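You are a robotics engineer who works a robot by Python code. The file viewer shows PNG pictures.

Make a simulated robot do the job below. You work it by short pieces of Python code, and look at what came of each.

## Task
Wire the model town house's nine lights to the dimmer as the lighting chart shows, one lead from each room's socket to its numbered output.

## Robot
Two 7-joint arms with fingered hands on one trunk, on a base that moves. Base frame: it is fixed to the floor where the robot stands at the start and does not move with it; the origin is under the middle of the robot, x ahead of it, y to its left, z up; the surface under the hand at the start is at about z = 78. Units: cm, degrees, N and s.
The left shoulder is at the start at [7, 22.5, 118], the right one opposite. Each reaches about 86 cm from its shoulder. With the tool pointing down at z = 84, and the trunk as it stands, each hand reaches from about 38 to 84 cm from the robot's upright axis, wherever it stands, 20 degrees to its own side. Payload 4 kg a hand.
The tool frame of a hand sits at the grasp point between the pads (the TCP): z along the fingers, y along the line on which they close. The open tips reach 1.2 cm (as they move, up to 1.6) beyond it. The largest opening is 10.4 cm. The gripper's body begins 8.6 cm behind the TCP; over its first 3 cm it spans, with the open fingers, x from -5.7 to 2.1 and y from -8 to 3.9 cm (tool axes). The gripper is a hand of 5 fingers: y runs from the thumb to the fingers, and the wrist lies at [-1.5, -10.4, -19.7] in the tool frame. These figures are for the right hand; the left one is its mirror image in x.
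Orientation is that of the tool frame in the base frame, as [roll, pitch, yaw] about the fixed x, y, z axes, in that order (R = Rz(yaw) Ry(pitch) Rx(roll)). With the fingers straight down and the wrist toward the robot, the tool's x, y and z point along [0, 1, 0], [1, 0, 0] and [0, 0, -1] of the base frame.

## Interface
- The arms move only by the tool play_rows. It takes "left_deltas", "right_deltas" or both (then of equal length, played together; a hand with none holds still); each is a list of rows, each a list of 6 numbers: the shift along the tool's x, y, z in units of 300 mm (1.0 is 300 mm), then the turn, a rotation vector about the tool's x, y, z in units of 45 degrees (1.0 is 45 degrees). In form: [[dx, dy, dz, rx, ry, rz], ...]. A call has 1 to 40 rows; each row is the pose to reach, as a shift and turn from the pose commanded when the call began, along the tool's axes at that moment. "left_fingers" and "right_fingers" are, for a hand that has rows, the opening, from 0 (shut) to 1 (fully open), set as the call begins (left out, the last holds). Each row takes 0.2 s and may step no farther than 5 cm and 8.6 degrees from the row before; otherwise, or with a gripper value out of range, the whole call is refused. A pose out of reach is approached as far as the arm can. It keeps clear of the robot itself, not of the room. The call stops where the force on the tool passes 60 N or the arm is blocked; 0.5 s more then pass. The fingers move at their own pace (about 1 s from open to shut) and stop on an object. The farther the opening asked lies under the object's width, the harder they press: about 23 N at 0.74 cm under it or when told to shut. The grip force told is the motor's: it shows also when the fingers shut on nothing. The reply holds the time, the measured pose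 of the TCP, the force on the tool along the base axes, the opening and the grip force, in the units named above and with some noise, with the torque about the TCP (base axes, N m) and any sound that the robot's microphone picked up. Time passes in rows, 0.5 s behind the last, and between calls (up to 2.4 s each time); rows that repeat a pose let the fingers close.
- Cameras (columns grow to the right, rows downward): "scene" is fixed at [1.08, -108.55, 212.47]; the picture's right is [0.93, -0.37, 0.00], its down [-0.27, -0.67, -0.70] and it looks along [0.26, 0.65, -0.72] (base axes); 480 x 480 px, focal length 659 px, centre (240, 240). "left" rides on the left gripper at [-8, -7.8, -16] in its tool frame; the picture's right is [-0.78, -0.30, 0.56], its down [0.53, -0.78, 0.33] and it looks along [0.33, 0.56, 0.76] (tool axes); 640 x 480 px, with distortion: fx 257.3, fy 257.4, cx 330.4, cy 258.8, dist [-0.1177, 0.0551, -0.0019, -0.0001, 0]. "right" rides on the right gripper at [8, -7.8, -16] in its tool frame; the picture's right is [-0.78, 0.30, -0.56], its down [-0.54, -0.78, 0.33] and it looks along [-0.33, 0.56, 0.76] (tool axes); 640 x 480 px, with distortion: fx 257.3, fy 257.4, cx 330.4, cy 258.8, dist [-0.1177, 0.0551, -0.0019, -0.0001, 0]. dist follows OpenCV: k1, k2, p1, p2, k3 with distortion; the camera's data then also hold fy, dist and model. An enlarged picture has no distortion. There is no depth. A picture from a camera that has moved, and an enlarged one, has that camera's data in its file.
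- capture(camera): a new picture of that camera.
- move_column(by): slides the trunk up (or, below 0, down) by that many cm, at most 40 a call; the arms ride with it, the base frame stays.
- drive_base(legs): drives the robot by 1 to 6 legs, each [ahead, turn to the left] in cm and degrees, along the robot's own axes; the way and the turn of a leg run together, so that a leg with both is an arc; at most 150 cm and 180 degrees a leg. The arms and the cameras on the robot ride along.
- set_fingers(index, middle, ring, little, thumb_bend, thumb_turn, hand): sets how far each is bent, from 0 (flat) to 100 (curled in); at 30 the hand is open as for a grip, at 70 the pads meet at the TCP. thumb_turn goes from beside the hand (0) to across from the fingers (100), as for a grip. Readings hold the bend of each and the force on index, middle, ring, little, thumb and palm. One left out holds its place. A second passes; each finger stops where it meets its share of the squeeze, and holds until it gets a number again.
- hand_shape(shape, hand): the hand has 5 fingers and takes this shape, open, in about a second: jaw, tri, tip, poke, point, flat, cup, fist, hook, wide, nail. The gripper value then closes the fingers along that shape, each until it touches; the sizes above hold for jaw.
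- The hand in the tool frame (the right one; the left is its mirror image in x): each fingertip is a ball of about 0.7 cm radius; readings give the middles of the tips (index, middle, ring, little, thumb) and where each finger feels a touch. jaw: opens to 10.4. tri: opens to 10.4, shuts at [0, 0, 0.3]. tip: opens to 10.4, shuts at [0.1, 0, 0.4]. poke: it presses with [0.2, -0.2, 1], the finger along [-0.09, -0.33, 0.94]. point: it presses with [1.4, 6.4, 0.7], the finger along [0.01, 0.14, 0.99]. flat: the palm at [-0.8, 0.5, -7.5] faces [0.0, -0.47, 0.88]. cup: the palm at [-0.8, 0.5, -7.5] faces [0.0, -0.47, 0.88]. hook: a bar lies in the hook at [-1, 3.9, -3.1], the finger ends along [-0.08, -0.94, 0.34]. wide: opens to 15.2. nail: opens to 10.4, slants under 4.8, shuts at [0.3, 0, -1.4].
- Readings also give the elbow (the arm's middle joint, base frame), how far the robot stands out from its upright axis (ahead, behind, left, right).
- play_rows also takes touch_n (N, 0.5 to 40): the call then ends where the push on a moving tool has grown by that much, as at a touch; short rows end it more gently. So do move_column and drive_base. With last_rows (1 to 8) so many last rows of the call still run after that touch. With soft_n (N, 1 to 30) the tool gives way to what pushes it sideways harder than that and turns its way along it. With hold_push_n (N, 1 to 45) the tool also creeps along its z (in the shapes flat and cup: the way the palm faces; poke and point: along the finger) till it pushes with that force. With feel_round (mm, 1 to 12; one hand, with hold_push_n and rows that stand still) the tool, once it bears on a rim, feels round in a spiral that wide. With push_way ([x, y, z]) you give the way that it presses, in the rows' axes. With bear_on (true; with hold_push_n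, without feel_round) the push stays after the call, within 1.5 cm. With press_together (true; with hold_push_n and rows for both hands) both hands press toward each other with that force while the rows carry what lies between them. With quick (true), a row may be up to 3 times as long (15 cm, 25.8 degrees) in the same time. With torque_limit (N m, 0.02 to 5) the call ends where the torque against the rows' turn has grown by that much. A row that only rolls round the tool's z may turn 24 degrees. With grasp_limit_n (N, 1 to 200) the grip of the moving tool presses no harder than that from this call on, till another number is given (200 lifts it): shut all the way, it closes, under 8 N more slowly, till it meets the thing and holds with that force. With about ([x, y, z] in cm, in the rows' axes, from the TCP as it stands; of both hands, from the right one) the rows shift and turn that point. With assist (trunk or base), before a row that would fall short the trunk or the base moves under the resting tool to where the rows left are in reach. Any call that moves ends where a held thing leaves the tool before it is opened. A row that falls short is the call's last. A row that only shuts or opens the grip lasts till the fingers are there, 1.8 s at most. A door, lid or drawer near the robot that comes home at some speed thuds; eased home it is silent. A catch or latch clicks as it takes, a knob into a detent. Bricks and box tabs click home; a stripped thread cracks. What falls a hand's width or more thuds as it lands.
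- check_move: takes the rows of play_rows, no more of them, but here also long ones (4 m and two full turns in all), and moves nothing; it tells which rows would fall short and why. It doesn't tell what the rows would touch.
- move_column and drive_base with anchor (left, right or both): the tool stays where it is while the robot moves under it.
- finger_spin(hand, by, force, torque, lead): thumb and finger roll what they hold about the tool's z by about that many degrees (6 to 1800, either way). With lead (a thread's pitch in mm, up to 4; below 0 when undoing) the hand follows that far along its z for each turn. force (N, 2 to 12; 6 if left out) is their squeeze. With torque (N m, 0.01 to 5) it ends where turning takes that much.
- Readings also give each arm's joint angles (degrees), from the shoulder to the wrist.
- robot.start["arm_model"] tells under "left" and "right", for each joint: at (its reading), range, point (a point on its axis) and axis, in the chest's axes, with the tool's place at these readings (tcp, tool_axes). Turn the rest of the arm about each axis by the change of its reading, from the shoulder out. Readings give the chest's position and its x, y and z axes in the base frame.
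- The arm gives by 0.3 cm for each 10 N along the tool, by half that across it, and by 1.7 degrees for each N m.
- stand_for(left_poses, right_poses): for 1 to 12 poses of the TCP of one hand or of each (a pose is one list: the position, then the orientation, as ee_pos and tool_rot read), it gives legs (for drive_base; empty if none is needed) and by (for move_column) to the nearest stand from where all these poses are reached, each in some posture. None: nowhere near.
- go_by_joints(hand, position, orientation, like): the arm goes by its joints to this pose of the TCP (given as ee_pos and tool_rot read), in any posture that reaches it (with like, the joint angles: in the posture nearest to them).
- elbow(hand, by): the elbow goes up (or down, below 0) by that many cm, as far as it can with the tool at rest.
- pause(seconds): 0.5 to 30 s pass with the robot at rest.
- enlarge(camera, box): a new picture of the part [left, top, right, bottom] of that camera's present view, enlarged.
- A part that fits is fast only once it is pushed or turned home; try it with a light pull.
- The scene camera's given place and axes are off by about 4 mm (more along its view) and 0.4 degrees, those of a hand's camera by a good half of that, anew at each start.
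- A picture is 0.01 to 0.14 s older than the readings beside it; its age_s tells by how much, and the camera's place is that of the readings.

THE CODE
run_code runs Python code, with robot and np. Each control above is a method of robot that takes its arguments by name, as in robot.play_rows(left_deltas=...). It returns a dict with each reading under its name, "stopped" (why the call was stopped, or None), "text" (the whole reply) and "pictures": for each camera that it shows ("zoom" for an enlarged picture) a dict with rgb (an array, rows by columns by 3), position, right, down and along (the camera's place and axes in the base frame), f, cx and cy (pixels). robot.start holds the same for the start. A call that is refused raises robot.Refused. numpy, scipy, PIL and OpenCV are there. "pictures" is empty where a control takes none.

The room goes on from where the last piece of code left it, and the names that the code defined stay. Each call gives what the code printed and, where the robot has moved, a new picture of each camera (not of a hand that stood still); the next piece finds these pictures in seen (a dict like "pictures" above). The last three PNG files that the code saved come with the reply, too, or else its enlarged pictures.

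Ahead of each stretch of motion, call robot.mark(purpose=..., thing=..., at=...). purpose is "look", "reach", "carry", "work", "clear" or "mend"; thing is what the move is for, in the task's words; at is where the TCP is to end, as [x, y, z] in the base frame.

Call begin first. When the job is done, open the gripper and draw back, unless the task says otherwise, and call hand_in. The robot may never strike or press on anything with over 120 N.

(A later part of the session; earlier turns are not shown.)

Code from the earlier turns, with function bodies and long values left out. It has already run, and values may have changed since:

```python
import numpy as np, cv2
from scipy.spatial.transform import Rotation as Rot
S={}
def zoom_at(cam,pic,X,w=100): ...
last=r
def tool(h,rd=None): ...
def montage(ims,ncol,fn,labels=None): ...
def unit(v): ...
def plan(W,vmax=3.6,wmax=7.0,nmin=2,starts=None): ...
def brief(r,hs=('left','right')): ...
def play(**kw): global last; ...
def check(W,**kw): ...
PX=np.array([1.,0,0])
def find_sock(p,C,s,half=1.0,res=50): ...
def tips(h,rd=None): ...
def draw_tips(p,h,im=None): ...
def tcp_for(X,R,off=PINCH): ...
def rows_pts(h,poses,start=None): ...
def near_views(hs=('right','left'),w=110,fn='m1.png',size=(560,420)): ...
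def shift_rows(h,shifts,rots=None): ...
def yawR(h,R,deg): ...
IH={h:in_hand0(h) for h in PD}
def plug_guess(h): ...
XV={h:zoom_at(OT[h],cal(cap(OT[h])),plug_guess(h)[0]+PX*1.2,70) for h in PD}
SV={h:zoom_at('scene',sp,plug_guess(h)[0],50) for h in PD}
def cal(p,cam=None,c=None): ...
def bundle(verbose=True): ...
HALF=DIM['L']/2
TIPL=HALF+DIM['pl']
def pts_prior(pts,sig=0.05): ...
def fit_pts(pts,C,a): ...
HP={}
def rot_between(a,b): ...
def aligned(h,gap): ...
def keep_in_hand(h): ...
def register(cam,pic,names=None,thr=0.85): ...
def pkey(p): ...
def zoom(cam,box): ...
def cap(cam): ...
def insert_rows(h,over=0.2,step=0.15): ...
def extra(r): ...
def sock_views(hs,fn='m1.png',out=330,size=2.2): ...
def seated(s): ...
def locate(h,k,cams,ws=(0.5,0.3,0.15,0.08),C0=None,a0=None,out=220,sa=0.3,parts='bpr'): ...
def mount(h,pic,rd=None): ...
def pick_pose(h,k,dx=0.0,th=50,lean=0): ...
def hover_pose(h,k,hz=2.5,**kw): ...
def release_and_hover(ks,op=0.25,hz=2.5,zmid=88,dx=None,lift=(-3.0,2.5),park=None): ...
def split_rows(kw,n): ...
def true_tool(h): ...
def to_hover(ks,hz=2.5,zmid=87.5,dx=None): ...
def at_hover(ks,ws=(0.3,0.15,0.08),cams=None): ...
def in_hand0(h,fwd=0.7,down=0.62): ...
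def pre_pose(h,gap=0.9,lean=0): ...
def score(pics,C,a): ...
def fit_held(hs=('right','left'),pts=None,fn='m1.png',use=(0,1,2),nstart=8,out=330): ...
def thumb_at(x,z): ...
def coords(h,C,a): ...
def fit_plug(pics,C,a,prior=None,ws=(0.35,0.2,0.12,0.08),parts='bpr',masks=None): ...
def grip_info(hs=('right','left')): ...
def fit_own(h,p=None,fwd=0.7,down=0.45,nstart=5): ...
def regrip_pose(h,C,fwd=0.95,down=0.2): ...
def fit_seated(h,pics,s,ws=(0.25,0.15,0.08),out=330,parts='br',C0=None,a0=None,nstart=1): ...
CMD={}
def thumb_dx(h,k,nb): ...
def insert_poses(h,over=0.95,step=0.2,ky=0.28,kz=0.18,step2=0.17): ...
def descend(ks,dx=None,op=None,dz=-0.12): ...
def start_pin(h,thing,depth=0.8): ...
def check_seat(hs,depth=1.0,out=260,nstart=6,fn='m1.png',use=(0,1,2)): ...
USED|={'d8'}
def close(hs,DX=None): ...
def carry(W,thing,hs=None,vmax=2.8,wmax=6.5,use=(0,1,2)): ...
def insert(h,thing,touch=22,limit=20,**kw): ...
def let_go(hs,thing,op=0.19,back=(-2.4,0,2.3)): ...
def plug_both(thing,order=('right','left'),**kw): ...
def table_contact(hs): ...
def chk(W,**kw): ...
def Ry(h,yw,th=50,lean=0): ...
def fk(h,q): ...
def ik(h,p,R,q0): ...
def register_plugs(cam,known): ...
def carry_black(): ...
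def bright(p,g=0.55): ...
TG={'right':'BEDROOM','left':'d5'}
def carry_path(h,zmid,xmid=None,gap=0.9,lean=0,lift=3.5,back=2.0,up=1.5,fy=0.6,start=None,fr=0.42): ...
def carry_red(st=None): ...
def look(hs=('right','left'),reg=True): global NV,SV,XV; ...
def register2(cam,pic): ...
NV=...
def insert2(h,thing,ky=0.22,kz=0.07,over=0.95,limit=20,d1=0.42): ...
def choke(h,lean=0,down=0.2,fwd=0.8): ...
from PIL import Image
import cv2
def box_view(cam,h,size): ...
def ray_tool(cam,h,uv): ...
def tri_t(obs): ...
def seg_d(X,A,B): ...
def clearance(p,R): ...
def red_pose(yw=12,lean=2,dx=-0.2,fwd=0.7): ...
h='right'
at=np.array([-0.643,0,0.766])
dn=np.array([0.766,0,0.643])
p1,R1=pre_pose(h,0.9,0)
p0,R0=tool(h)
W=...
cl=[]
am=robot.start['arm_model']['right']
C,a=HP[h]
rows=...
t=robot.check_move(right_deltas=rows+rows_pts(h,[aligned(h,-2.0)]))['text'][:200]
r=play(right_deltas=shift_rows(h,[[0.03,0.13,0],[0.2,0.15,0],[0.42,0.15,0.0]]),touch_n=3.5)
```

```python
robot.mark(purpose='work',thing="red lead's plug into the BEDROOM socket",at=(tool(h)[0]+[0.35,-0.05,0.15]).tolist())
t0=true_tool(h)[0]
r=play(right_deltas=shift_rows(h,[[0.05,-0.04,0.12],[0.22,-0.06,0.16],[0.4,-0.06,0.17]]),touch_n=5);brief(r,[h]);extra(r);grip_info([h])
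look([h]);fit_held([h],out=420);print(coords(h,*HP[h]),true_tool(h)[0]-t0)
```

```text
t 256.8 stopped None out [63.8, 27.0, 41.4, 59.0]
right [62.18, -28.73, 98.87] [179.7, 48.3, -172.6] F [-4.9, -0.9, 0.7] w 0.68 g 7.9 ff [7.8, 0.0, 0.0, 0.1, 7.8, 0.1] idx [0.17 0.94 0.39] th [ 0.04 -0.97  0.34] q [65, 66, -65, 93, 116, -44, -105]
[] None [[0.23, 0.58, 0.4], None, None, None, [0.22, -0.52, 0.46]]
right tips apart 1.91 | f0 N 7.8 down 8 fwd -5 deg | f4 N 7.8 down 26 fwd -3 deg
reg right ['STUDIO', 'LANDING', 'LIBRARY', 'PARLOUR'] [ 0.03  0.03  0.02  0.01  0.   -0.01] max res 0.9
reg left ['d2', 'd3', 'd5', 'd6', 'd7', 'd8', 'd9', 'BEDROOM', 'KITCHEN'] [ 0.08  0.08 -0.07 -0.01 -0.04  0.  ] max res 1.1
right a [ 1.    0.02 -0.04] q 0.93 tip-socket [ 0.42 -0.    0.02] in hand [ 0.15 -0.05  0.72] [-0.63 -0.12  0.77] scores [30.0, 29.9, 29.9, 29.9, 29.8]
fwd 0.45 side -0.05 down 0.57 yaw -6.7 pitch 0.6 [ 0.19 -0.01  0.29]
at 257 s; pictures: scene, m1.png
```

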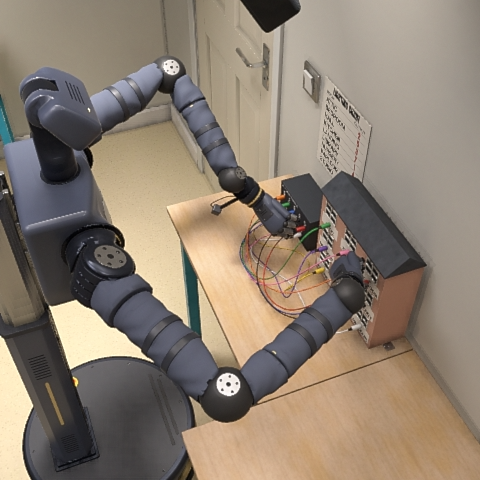

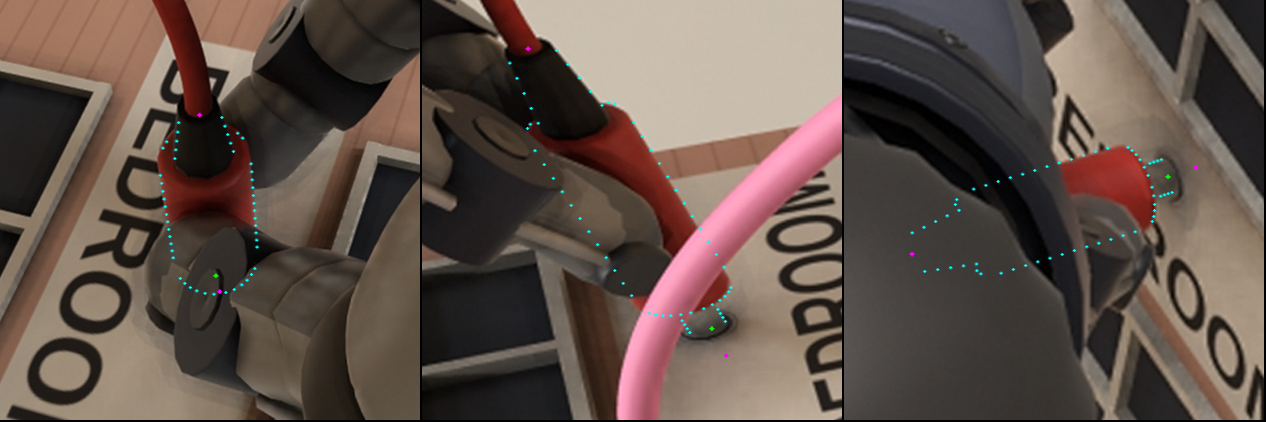

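```python
robot.mark(purpose='work',thing="red lead's plug into the BEDROOM socket",at=tool(h)[0].tolist())
r=play(right_deltas=shift_rows(h,[[0,0,0],[-0.05,0,-0.05],[-0.1,0,-0.1]]),right_fingers=0.19);brief(r,[h]);extra(r)
look([h]);pics=[cal(NV[h]),cal(XV[h]),cal(SV[h])];a0=unit([1,0,0.15])
C,a,ims=fit_seated(h,pics,'BEDROOM',C0=S['BEDROOM']+PX*0.42-a0*TIPL,a0=a0,nstart=10,out=420);HP[h]=(C,a)
print(C+a*TIPL-S['BEDROOM'],coords(h,C,a));montage(ims,3,'m1.png')
```

```text
t 259.5 stopped None out [64.2, 27.0, 41.4, 58.9]
right [62.4, -28.71, 98.74] [179.9, 48.4, -172.5] F [0.0, 0.6, -0.3] w 1.89 g 0.1 ff [0.0, 0.0, 0.0, 0.0, 0.0, 0.1] idx [-0.08  1.74  0.32] th [ 0.   -1.88  0.27] q [65, 66, -65, 93, 116, -44, -105]
[] None None
reg right ['STUDIO', 'LANDING', 'LIBRARY', 'HALL', 'PARLOUR'] [ 0.07  0.09 -0.02 -0.02  0.02 -0.03] max res 1.2
reg left ['d2', 'd3', 'd5', 'd6', 'd7', 'd8', 'd9', 'KITCHEN'] [ 0.03 -0.01 -0.04 -0.02  0.   -0.04] max res 1.0
BEDROOM front-socket [-0.53 -0.    0.01] axis [ 1.   -0.   -0.01] q 0.92
[ 0.47 -0.01 -0.  ] fwd 0.26 side -0.06 down 0.50 yaw -7.7 pitch -0.9
at 260 s; pictures: scene, right, m1.png
```

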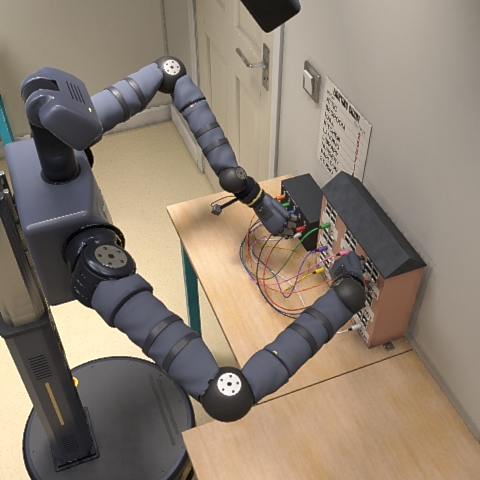

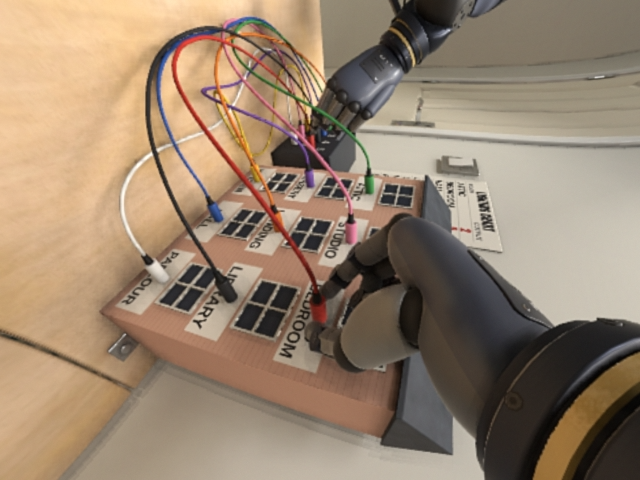

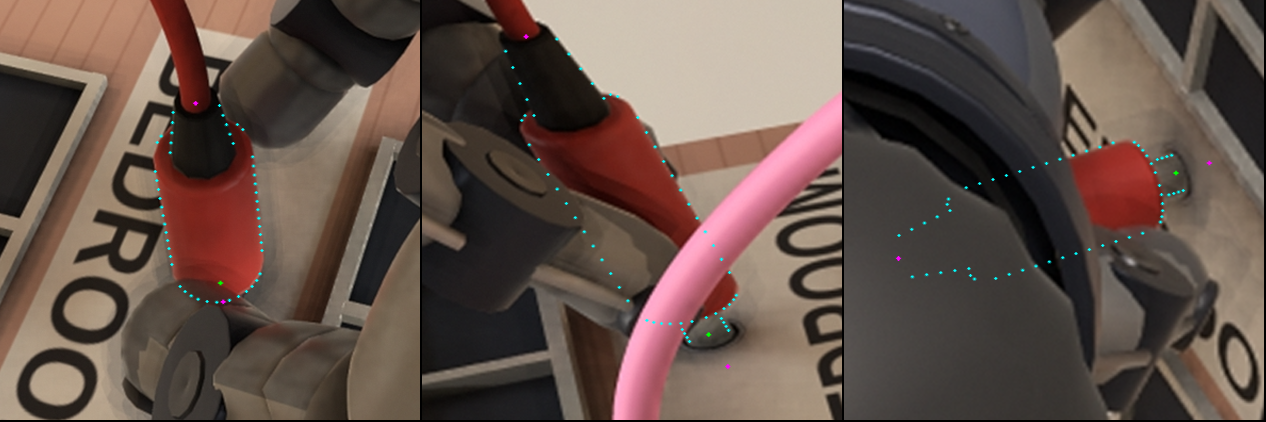

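```python
p1,R1=choke(h,0,down=0.2,fwd=0.82);print(p1,true_tool(h)[0])
robot.mark(purpose='work',thing="red lead's plug into the BEDROOM socket",at=p1.tolist())
r=play(**plan({h:[(p1,R1)]},vmax=0.5,wmax=3.5,starts={h:true_tool(h)}),touch_n=3);brief(r,[h]);extra(r)
look([h]);pics=[cal(NV[h]),cal(XV[h]),cal(SV[h])]
C,a,ims=fit_seated(h,pics,'BEDROOM',C0=HP[h][0],a0=HP[h][1],nstart=6,out=420);HP[h]=(C,a)
print(C+a*TIPL-S['BEDROOM'],coords(h,C,a),last['right_fingertips'][0],last['right_fingertips'][4]);montage(ims,3,'m1.png')
```

```text
[ 61.8  -28.62  98.44] [ 62.36 -28.59  98.74]
t 260.8 stopped None out [63.4, 27.0, 41.4, 59.7]
right [61.85, -28.73, 98.44] [179.6, 49.5, 179.7] F [-0.5, 0.0, -0.3] w 1.89 g 0.1 ff [0.0, 0.1, 0.0, 0.1, 0.0, 0.0] idx [-0.08  1.74  0.32] th [ 0.   -1.88  0.27] q [65, 69, -68, 100, 105, -34, -91]
[] None None
reg right ['ATTIC', 'STUDIO', 'LANDING', 'LIBRARY', 'HALL', 'PARLOUR'] [ 0.01  0.07  0.06 -0.04  0.01  0.03] max res 0.8
reg left ['d2', 'd3', 'd5', 'd6', 'd7', 'd8', 'd9', 'ATTIC', 'KITCHEN'] [ 0.02 -0.02 -0.07 -0.02 -0.02 -0.05] max res 1.1
BEDROOM front-socket [-0.55 -0.03  0.03] axis [ 1.    0.   -0.02] q 0.94
[ 0.45 -0.02  0.01] fwd 0.79 side -0.00 down 0.18 yaw 0.2 pitch 0.9 [-0.08, 1.74, 0.32] [0.0, -1.88, 0.27]
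at 261 s; pictures: scene, right, m1.png
```

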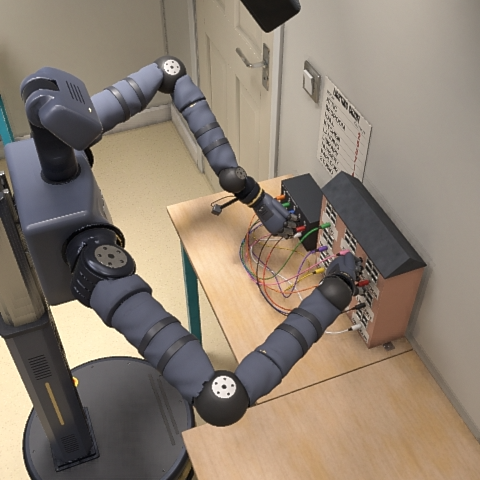

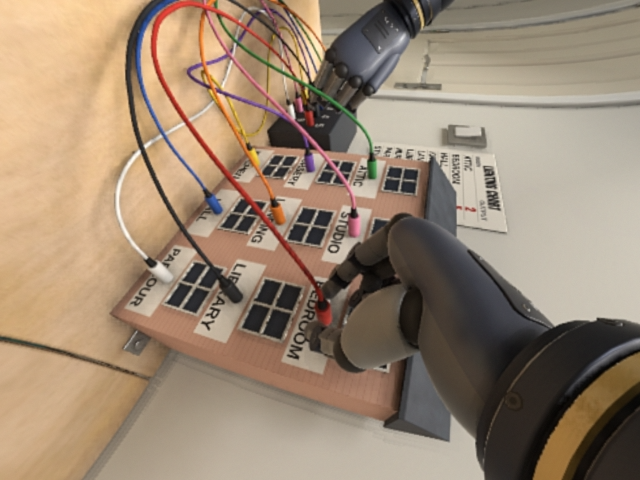

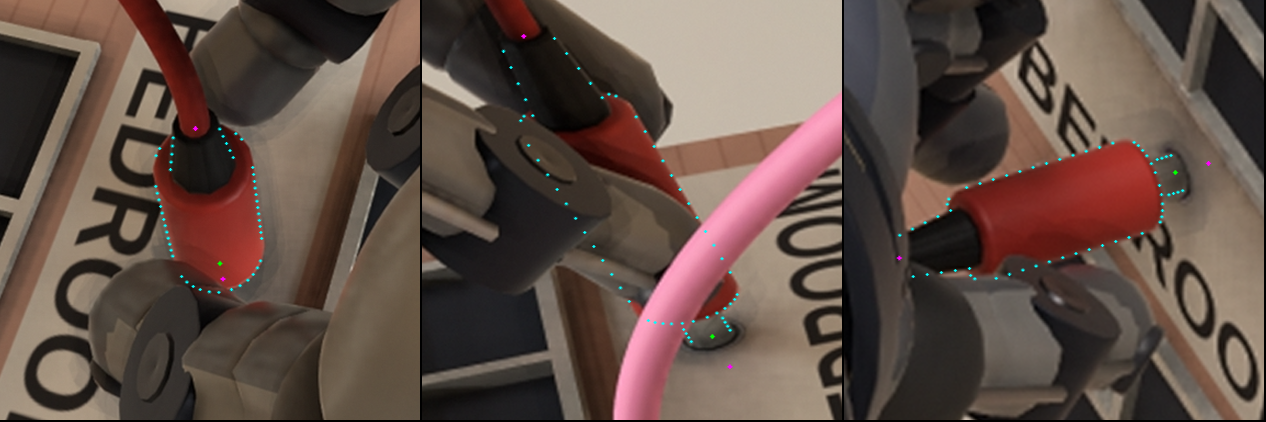

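```python
robot.mark(purpose='work',thing="red lead's plug into the BEDROOM socket",at=tool(h)[0].tolist())
r=play(right_deltas=shift_rows(h,[[0,0,0],[0.03,0,0],[0.05,0,0]]),right_fingers=0,grasp_limit_n=20);brief(r,[h]);extra(r);grip_info([h])
look([h]);pics=[cal(NV[h]),cal(XV[h]),cal(SV[h])]
C,a,ims=fit_seated(h,pics,'BEDROOM',C0=HP[h][0],a0=HP[h][1],nstart=6,out=420);HP[h]=(C,a)
print(C+a*TIPL-S['BEDROOM'],coords(h,C,a));montage(ims,3,'m1.png')
```

```text
t 262.5 stopped None out [63.4, 27.0, 41.4, 59.7]
right [61.89, -28.75, 98.44] [179.5, 49.8, 179.8] F [0.5, -0.6, 1.0] w 0.51 g 19.7 ff [19.1, 0.0, 0.0, 0.1, 19.4, 0.0] idx [0.17 0.86 0.41] th [ 0.01 -1.22  0.21] q [65, 69, -68, 100, 105, -34, -91]
[] None [[0.01, 0.48, 0.28], None, None, None, [-0.03, -0.63, 0.33]]
right tips apart 2.08 | f0 N 19.1 down -28 fwd 0 deg | f4 N 19.4 down 5 fwd 11 deg
reg right ['ATTIC', 'STUDIO', 'LANDING', 'LIBRARY', 'HALL', 'PARLOUR'] [ 0.02  0.07  0.06 -0.04  0.02  0.02] max res 0.6
reg left ['d2', 'd3', 'd5', 'd6', 'd7', 'd8', 'd9', 'BEDROOM', 'KITCHEN'] [ 0.03 -0.   -0.09 -0.   -0.06 -0.09] max res 1.0
BEDROOM front-socket [-0.58 -0.09  0.04] axis [1.   0.05 0.  ] q 0.92
[ 0.42 -0.04  0.04] fwd 0.72 side -0.10 down 0.19 yaw 3.1 pitch -0.5
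at 262 s; pictures: scene, right, m1.png
```

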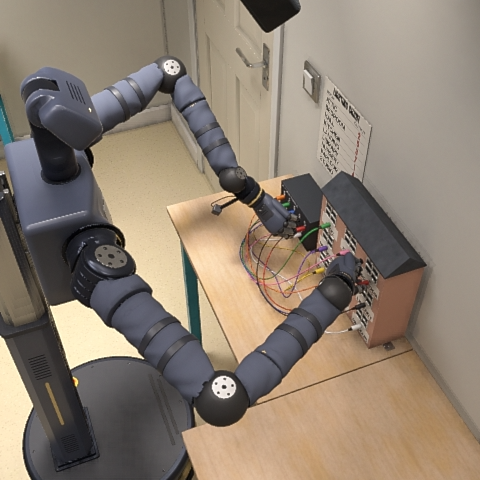

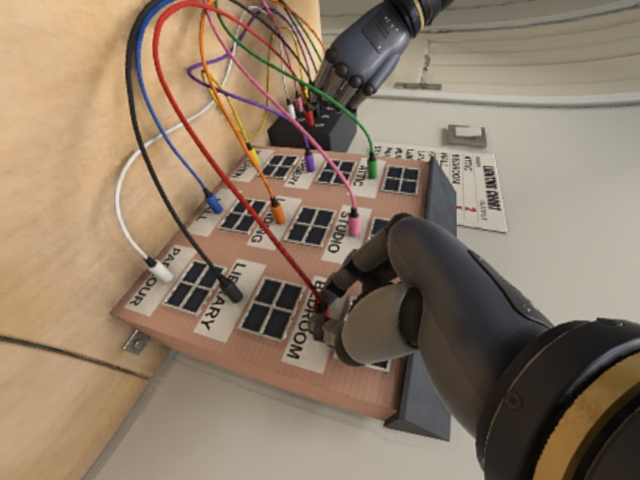

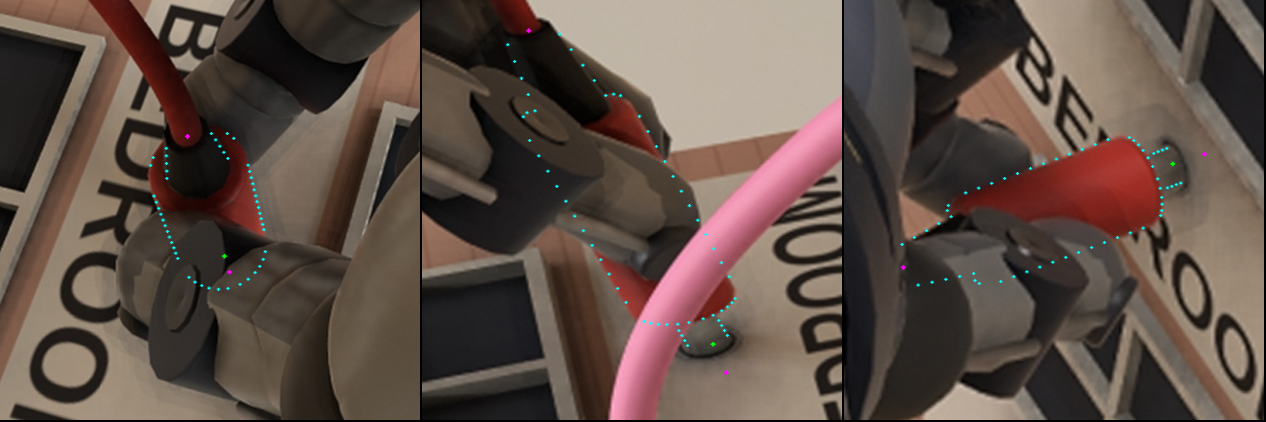

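```python
ok=insert(h,"red lead's plug into the BEDROOM socket",ky=0.23,kz=0.1,step2=0.25,limit=22);print('snap',ok)
check_seat([h],depth=1.0 if ok else 0.5,out=420)
```

```text
t 265.0 stopped None out [64.1, 27.0, 41.5, 59.3]
right [62.7, -28.6, 98.63] [179.6, 48.9, 176.9] F [-13.0, 2.5, 1.0] w 0.5 g 22.0 ff [23.8, 0.0, 0.0, 0.1, 21.2, 0.0] idx [0.17 0.86 0.41] th [ 0.14 -1.04  0.33] q [66, 67, -69, 99, 100, -34, -84]
['heard: snap'] None [[0.18, 0.49, 0.4], None, None, None, [0.19, -0.71, 0.27]]
right tips apart 1.90 | f0 N 23.8 down 0 fwd -2 deg | f4 N 21.2 down -0 fwd -13 deg
snap True
reg right ['ATTIC', 'STUDIO', 'LANDING', 'LIBRARY', 'HALL', 'PARLOUR'] [ 0.11  0.03 -0.   -0.01  0.05 -0.01] max res 0.9
reg left ['d2', 'd3', 'd5', 'd6', 'd7', 'd8', 'd9', 'KITCHEN'] [-0.02  0.06 -0.02 -0.05 -0.03 -0.04] max res 1.1
BEDROOM front-socket [ 0.07  0.03 -0.06] axis [ 1.    0.01 -0.01] q 0.88
   fwd 0.55 side -0.03 down 0.34 yaw 3.1 pitch -0.7
at 265 s; pictures: scene, right, m1.png
```

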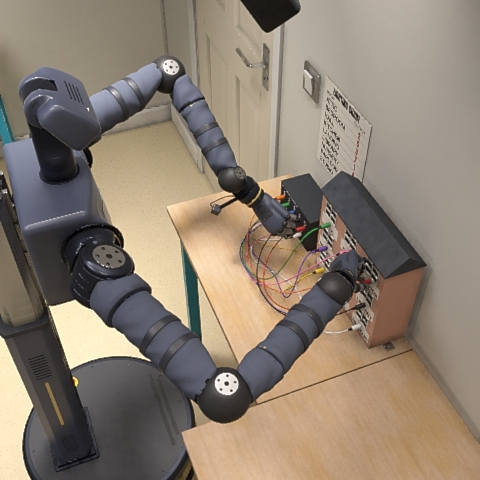

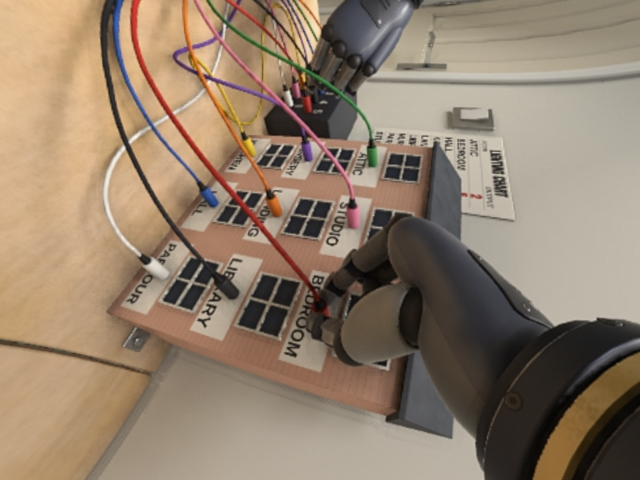

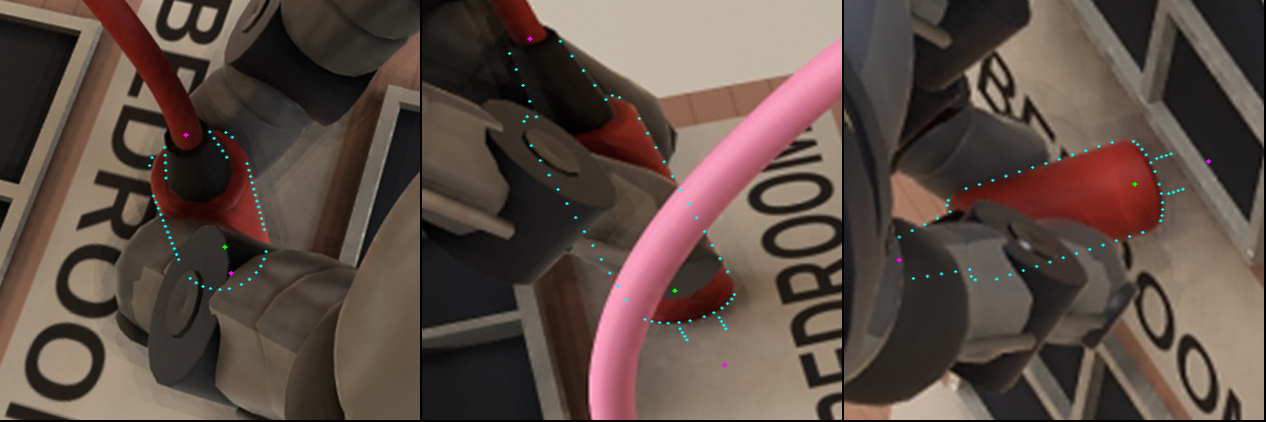

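```python
USED.add('BEDROOM')
lp=cal(cap('left'));rp=cal(cap('right'));sp=cal(cap('scene'))
cd=np.mean([S['d%d'%i] for i in range(1,10)],0);print(cd,{k:S[k] for k in S if k[0]=='d'})
Image.fromarray(zoom_at('left',lp,cd-[1,0,0],300)['rgb']).save('a.png')
Image.fromarray(zoom_at('right',rp,cd-[1,0,0],110)['rgb']).save('b.png')
Image.fromarray(lp['rgb']).save('c.png')
print(tool('left'))
```

```text
[64.33 10.93 83.4 ] {'d1': array([64.32, 17.74, 85.18]), 'd2': array([64.33, 14.33, 85.18]), 'd3': array([64.33, 10.93, 85.18]), 'd4': array([64.32,  7.53, 85.18]), 'd5': array([64.33,  4.12, 85.18]), 'd6': array([64.32, 16.03, 81.18]), 'd7': array([64.33, 12.63, 81.18]), 'd8': array([64.33,  9.22, 81.18]), 'd9': array([64.32,  5.83, 81.18]), 'dim_br': array([65.21,  1.58, 77.16]), 'dim_tr': array([65.16,  1.65, 88.53]), 'dim_bl': array([64.53, 20.47, 77.72]), 'dim_tl': array([64.65, 20.54, 88.96])}
(array([59.9 ,  3.74, 87.56]), array([[ 0.65,  0.01,  0.76],
       [-0.17, -0.97,  0.16],
       [ 0.74, -0.24, -0.63]]))
at 265 s; pictures: a.png, b.png, c.png
```

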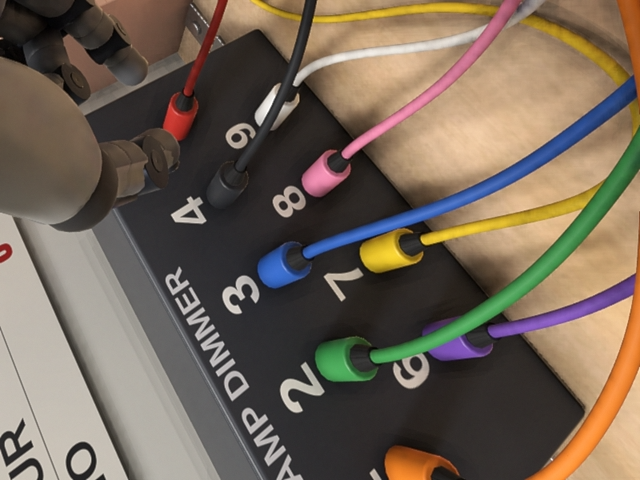

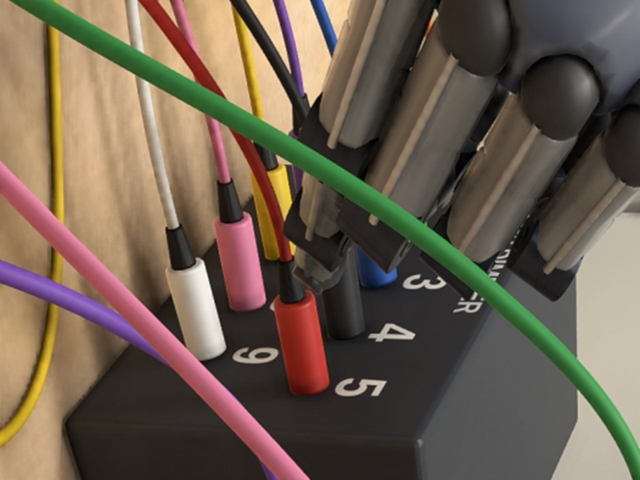

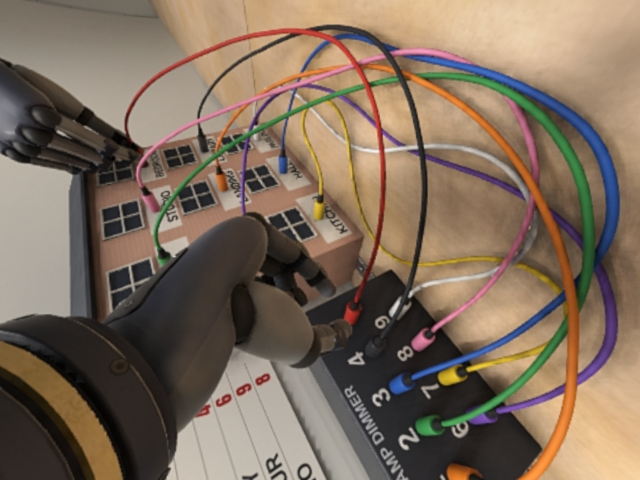

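```python
d=true_tool('right')[0]-CMD['right'];d[2]=min(d[2],0.1);print(d)
pr,Rr=tool('right');pl,Rl=tool('left')
W={'right':[(pr+[-2.4,0,2.3],Rr),(np.array([52.,-31.,109.]),yawR('right',Rr,-8))],
   'left':[(pl+[-1.0,0.8,2.6],Rl),(np.array([52.,12.,104.]),Rl)]}
kw=plan(W,3.0,6.0)
off=shift_rows('right',[d])[0]
kw['right_deltas']=[off,off]+[(np.array(x)+np.array(off)).tolist() for x in kw['right_deltas']]
kw['left_deltas']=[[0]*6,[0]*6]+kw['left_deltas']
t=robot.check_move(**kw)['text'][:200];print(t)
if 'every row is in reach' in t:
    robot.mark(purpose='clear',thing='the wired house and dimmer',at=[52.,-31.,109.])
    r=play(**kw,right_fingers=0.5,left_fingers=0.5);brief(r,['right','left']);extra(r)
```

```text
[-0.7   0.26 -0.03]
every row is in reach
left fingertips at the last pose, as now bent (base frame): [[52.6, 10.5, 103.2], [49.3, 11.5, 107.7], [49.8, 11.4, 109.5], [50.0, 11.3, 110.7], [52.5, 13.9, 104.2]]
right finger
t 267.8 stopped None out [54.0, 27.0, 53.3, 62.2]
right [51.81, -30.94, 108.72] [179.8, 49.4, 168.9] F [-0.4, -1.3, -0.1] w 5.12 g 0.0 ff [0.0, 0.0, 0.0, 0.0, 0.0, 0.0] idx [0.02 3.31 0.41] th [ 0.11 -3.4   0.34] q [74, 87, -63, 124, 91, -40, -58]
left [52.24, 11.98, 103.92] [-159.2, -47.4, -14.8] F [-0.6, 0.4, -0.3] w 4.9 g 0.1 ff [0.0, 0.0, 0.0, 0.0, 0.0, 0.1] idx [0.04 3.35 0.48] th [ 0.03 -3.41  0.29] q [125, 48, -125, 128, 56, -36, -10]
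[] None None
at 268 s; pictures: scene, right, left
```

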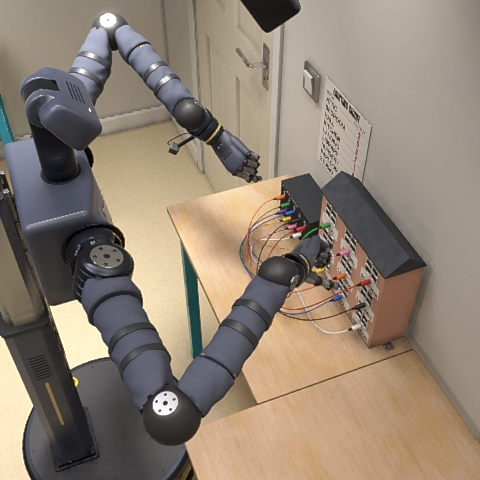

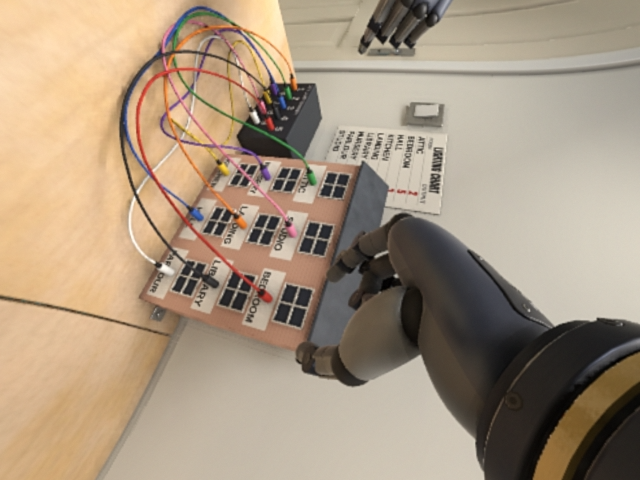

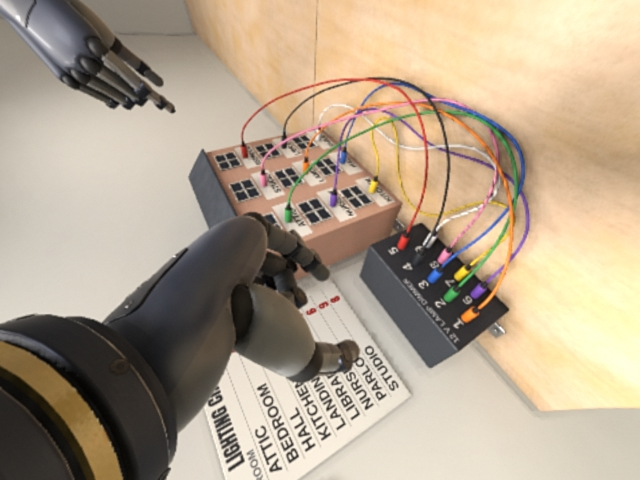

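```python
pics={c:cap(c) for c in ('right','left','scene')}
for c in ('right','left'): register2(c,pics[c])
Q={c:cal(pics[c]) for c in pics};ims=[];labs=[]
for s in ['ATTIC','STUDIO','BEDROOM','NURSERY','LANDING','LIBRARY','KITCHEN','HALL','PARLOUR']+['d%d'%i for i in range(1,10)]:
    C0=S[s]-PX*HALF
    zs=[cal(zoom_at(c,Q[c],C0,45 if c=='scene' else 75)) for c in ('right','left','scene')]
    C,a,im=fit_seated('right',zs,s,C0=C0,a0=PX,nstart=3,out=200,ws=(0.2,0.12,0.07))
    ims+=[im[0],im[1]];labs+=[s,s]
montage(ims[:18],6,'a.png',labs[:18]);montage(ims[18:],6,'b.png',labs[18:])
z1=zoom_at('scene',Q['scene'],np.array([76,-3,108.]),80)['rgb']
z2=np.rot90(zoom_at('right',Q['right'],np.array([64,-18,90.]),260)['rgb'],1)
z3=np.rot90(zoom_at('left',Q['left'],np.array([63,11,83.]),190)['rgb'],-1)
Image.fromarray(np.hstack([cv2.resize(z1,(640,640)),z2,z3])).save('c.png')
```

```text
reg right ['BEDROOM'] [-0.05  0.05 -0.02 -0.03 -0.03 -0.  ] max res 0.2
reg left [] [0. 0. 0. 0. 0. 0.] max res 0.0
ATTIC front-socket [-0.02  0.   -0.06] axis [1.   0.   0.07] q 0.97
STUDIO front-socket [ 0.02  0.04 -0.05] axis [ 1.   -0.03  0.02] q 0.94
BEDROOM front-socket [ 0.03 -0.   -0.04] axis [ 1. -0.  0.] q 0.92
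NURSERY front-socket [-0.06 -0.03  0.  ] axis [1.   0.01 0.  ] q 0.98
LANDING front-socket [ 0.01 -0.   -0.03] axis [1.   0.02 0.02] q 0.97
LIBRARY front-socket [-0.01  0.02 -0.08] axis [ 1.   -0.01  0.06] q 0.99
KITCHEN front-socket [-0.03 -0.04 -0.02] axis [1.   0.02 0.04] q 0.96
HALL front-socket [-0.04 -0.02 -0.05] axis [1.   0.03 0.05] q 0.94
PARLOUR front-socket [ 0.    0.   -0.04] axis [1.   0.   0.02] q 0.97
d1 front-socket [-0.06 -0.07  0.06] axis [ 1.   -0.01 -0.04] q 0.91
d2 front-socket [-0.06 -0.07  0.04] axis [1. 0. 0.] q 0.90
d3 front-socket [-0.1  -0.06  0.  ] axis [ 1.   -0.02  0.03] q 0.97
d4 front-socket [-0.06 -0.06  0.05] axis [ 1.    0.01 -0.  ] q 0.94
d5 front-socket [-0.05 -0.06  0.01] axis [1.   0.03 0.01] q 0.94
d6 front-socket [-0.07 -0.09  0.02] axis [ 1.    0.04 -0.03] q 0.95
d7 front-socket [-0.11 -0.04 -0.01] axis [ 1.   -0.05  0.03] q 0.91
d8 front-socket [-0.01 -0.08  0.06] axis [ 1.    0.01 -0.01] q 0.89
d9 front-socket [-0.08 -0.05 -0.02] axis [ 1.   -0.01  0.06] q 0.93
at 268 s; pictures: a.png, b.png, c.png
```

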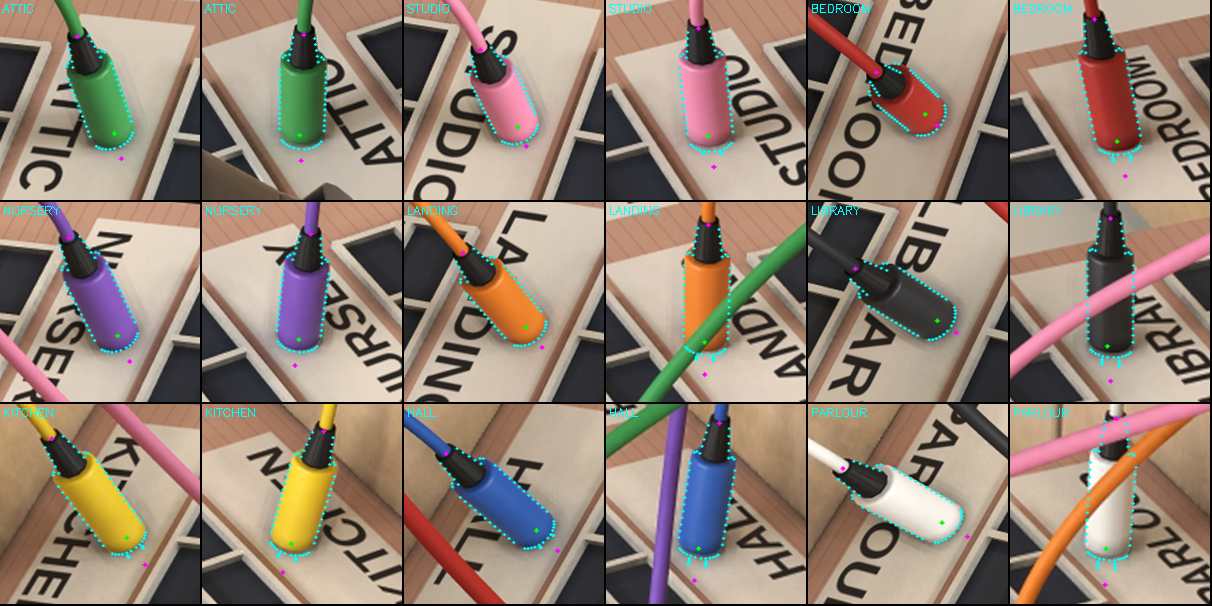

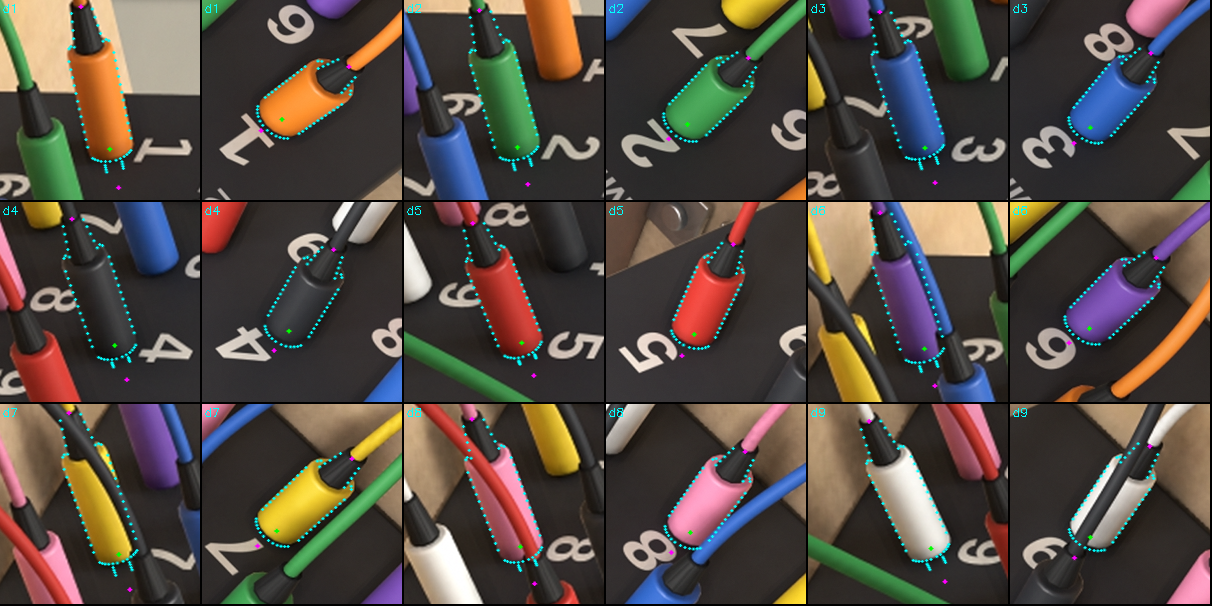

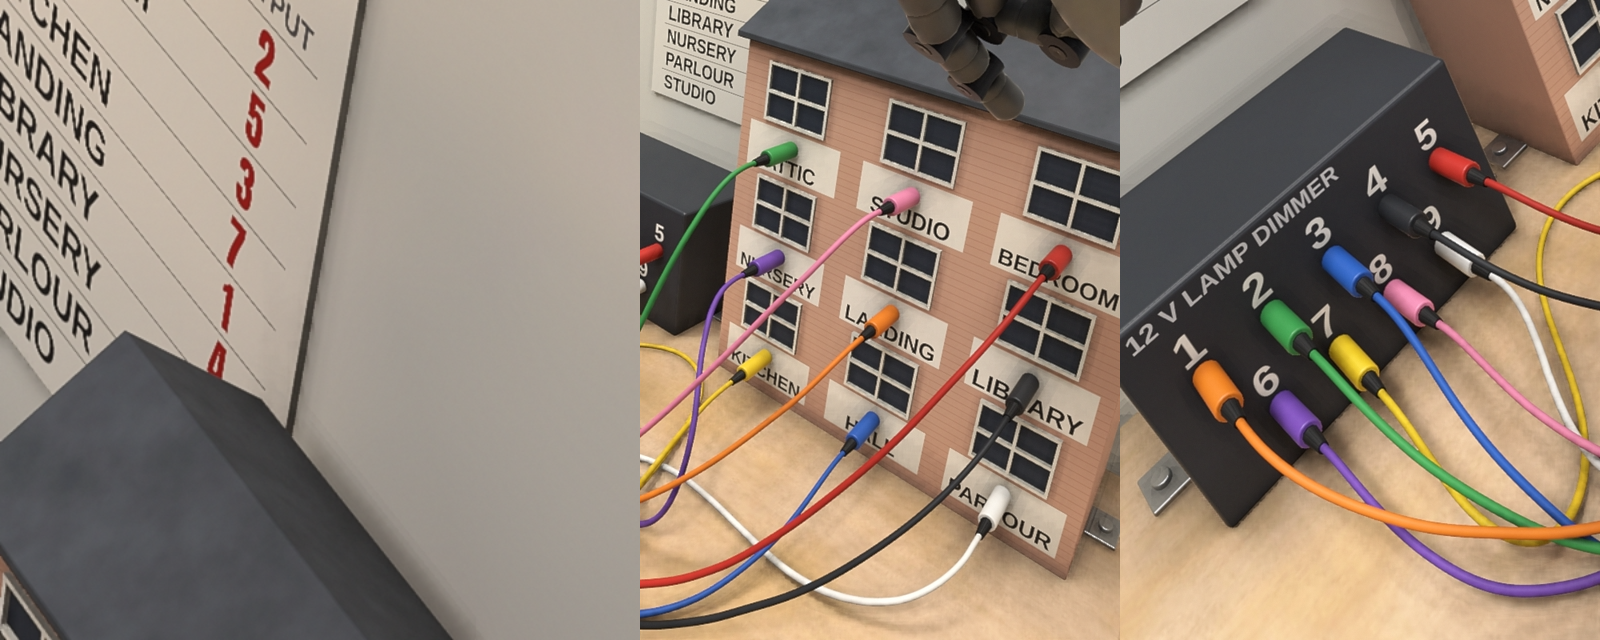

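Request:
hand_in()

```text
Handed in.
```

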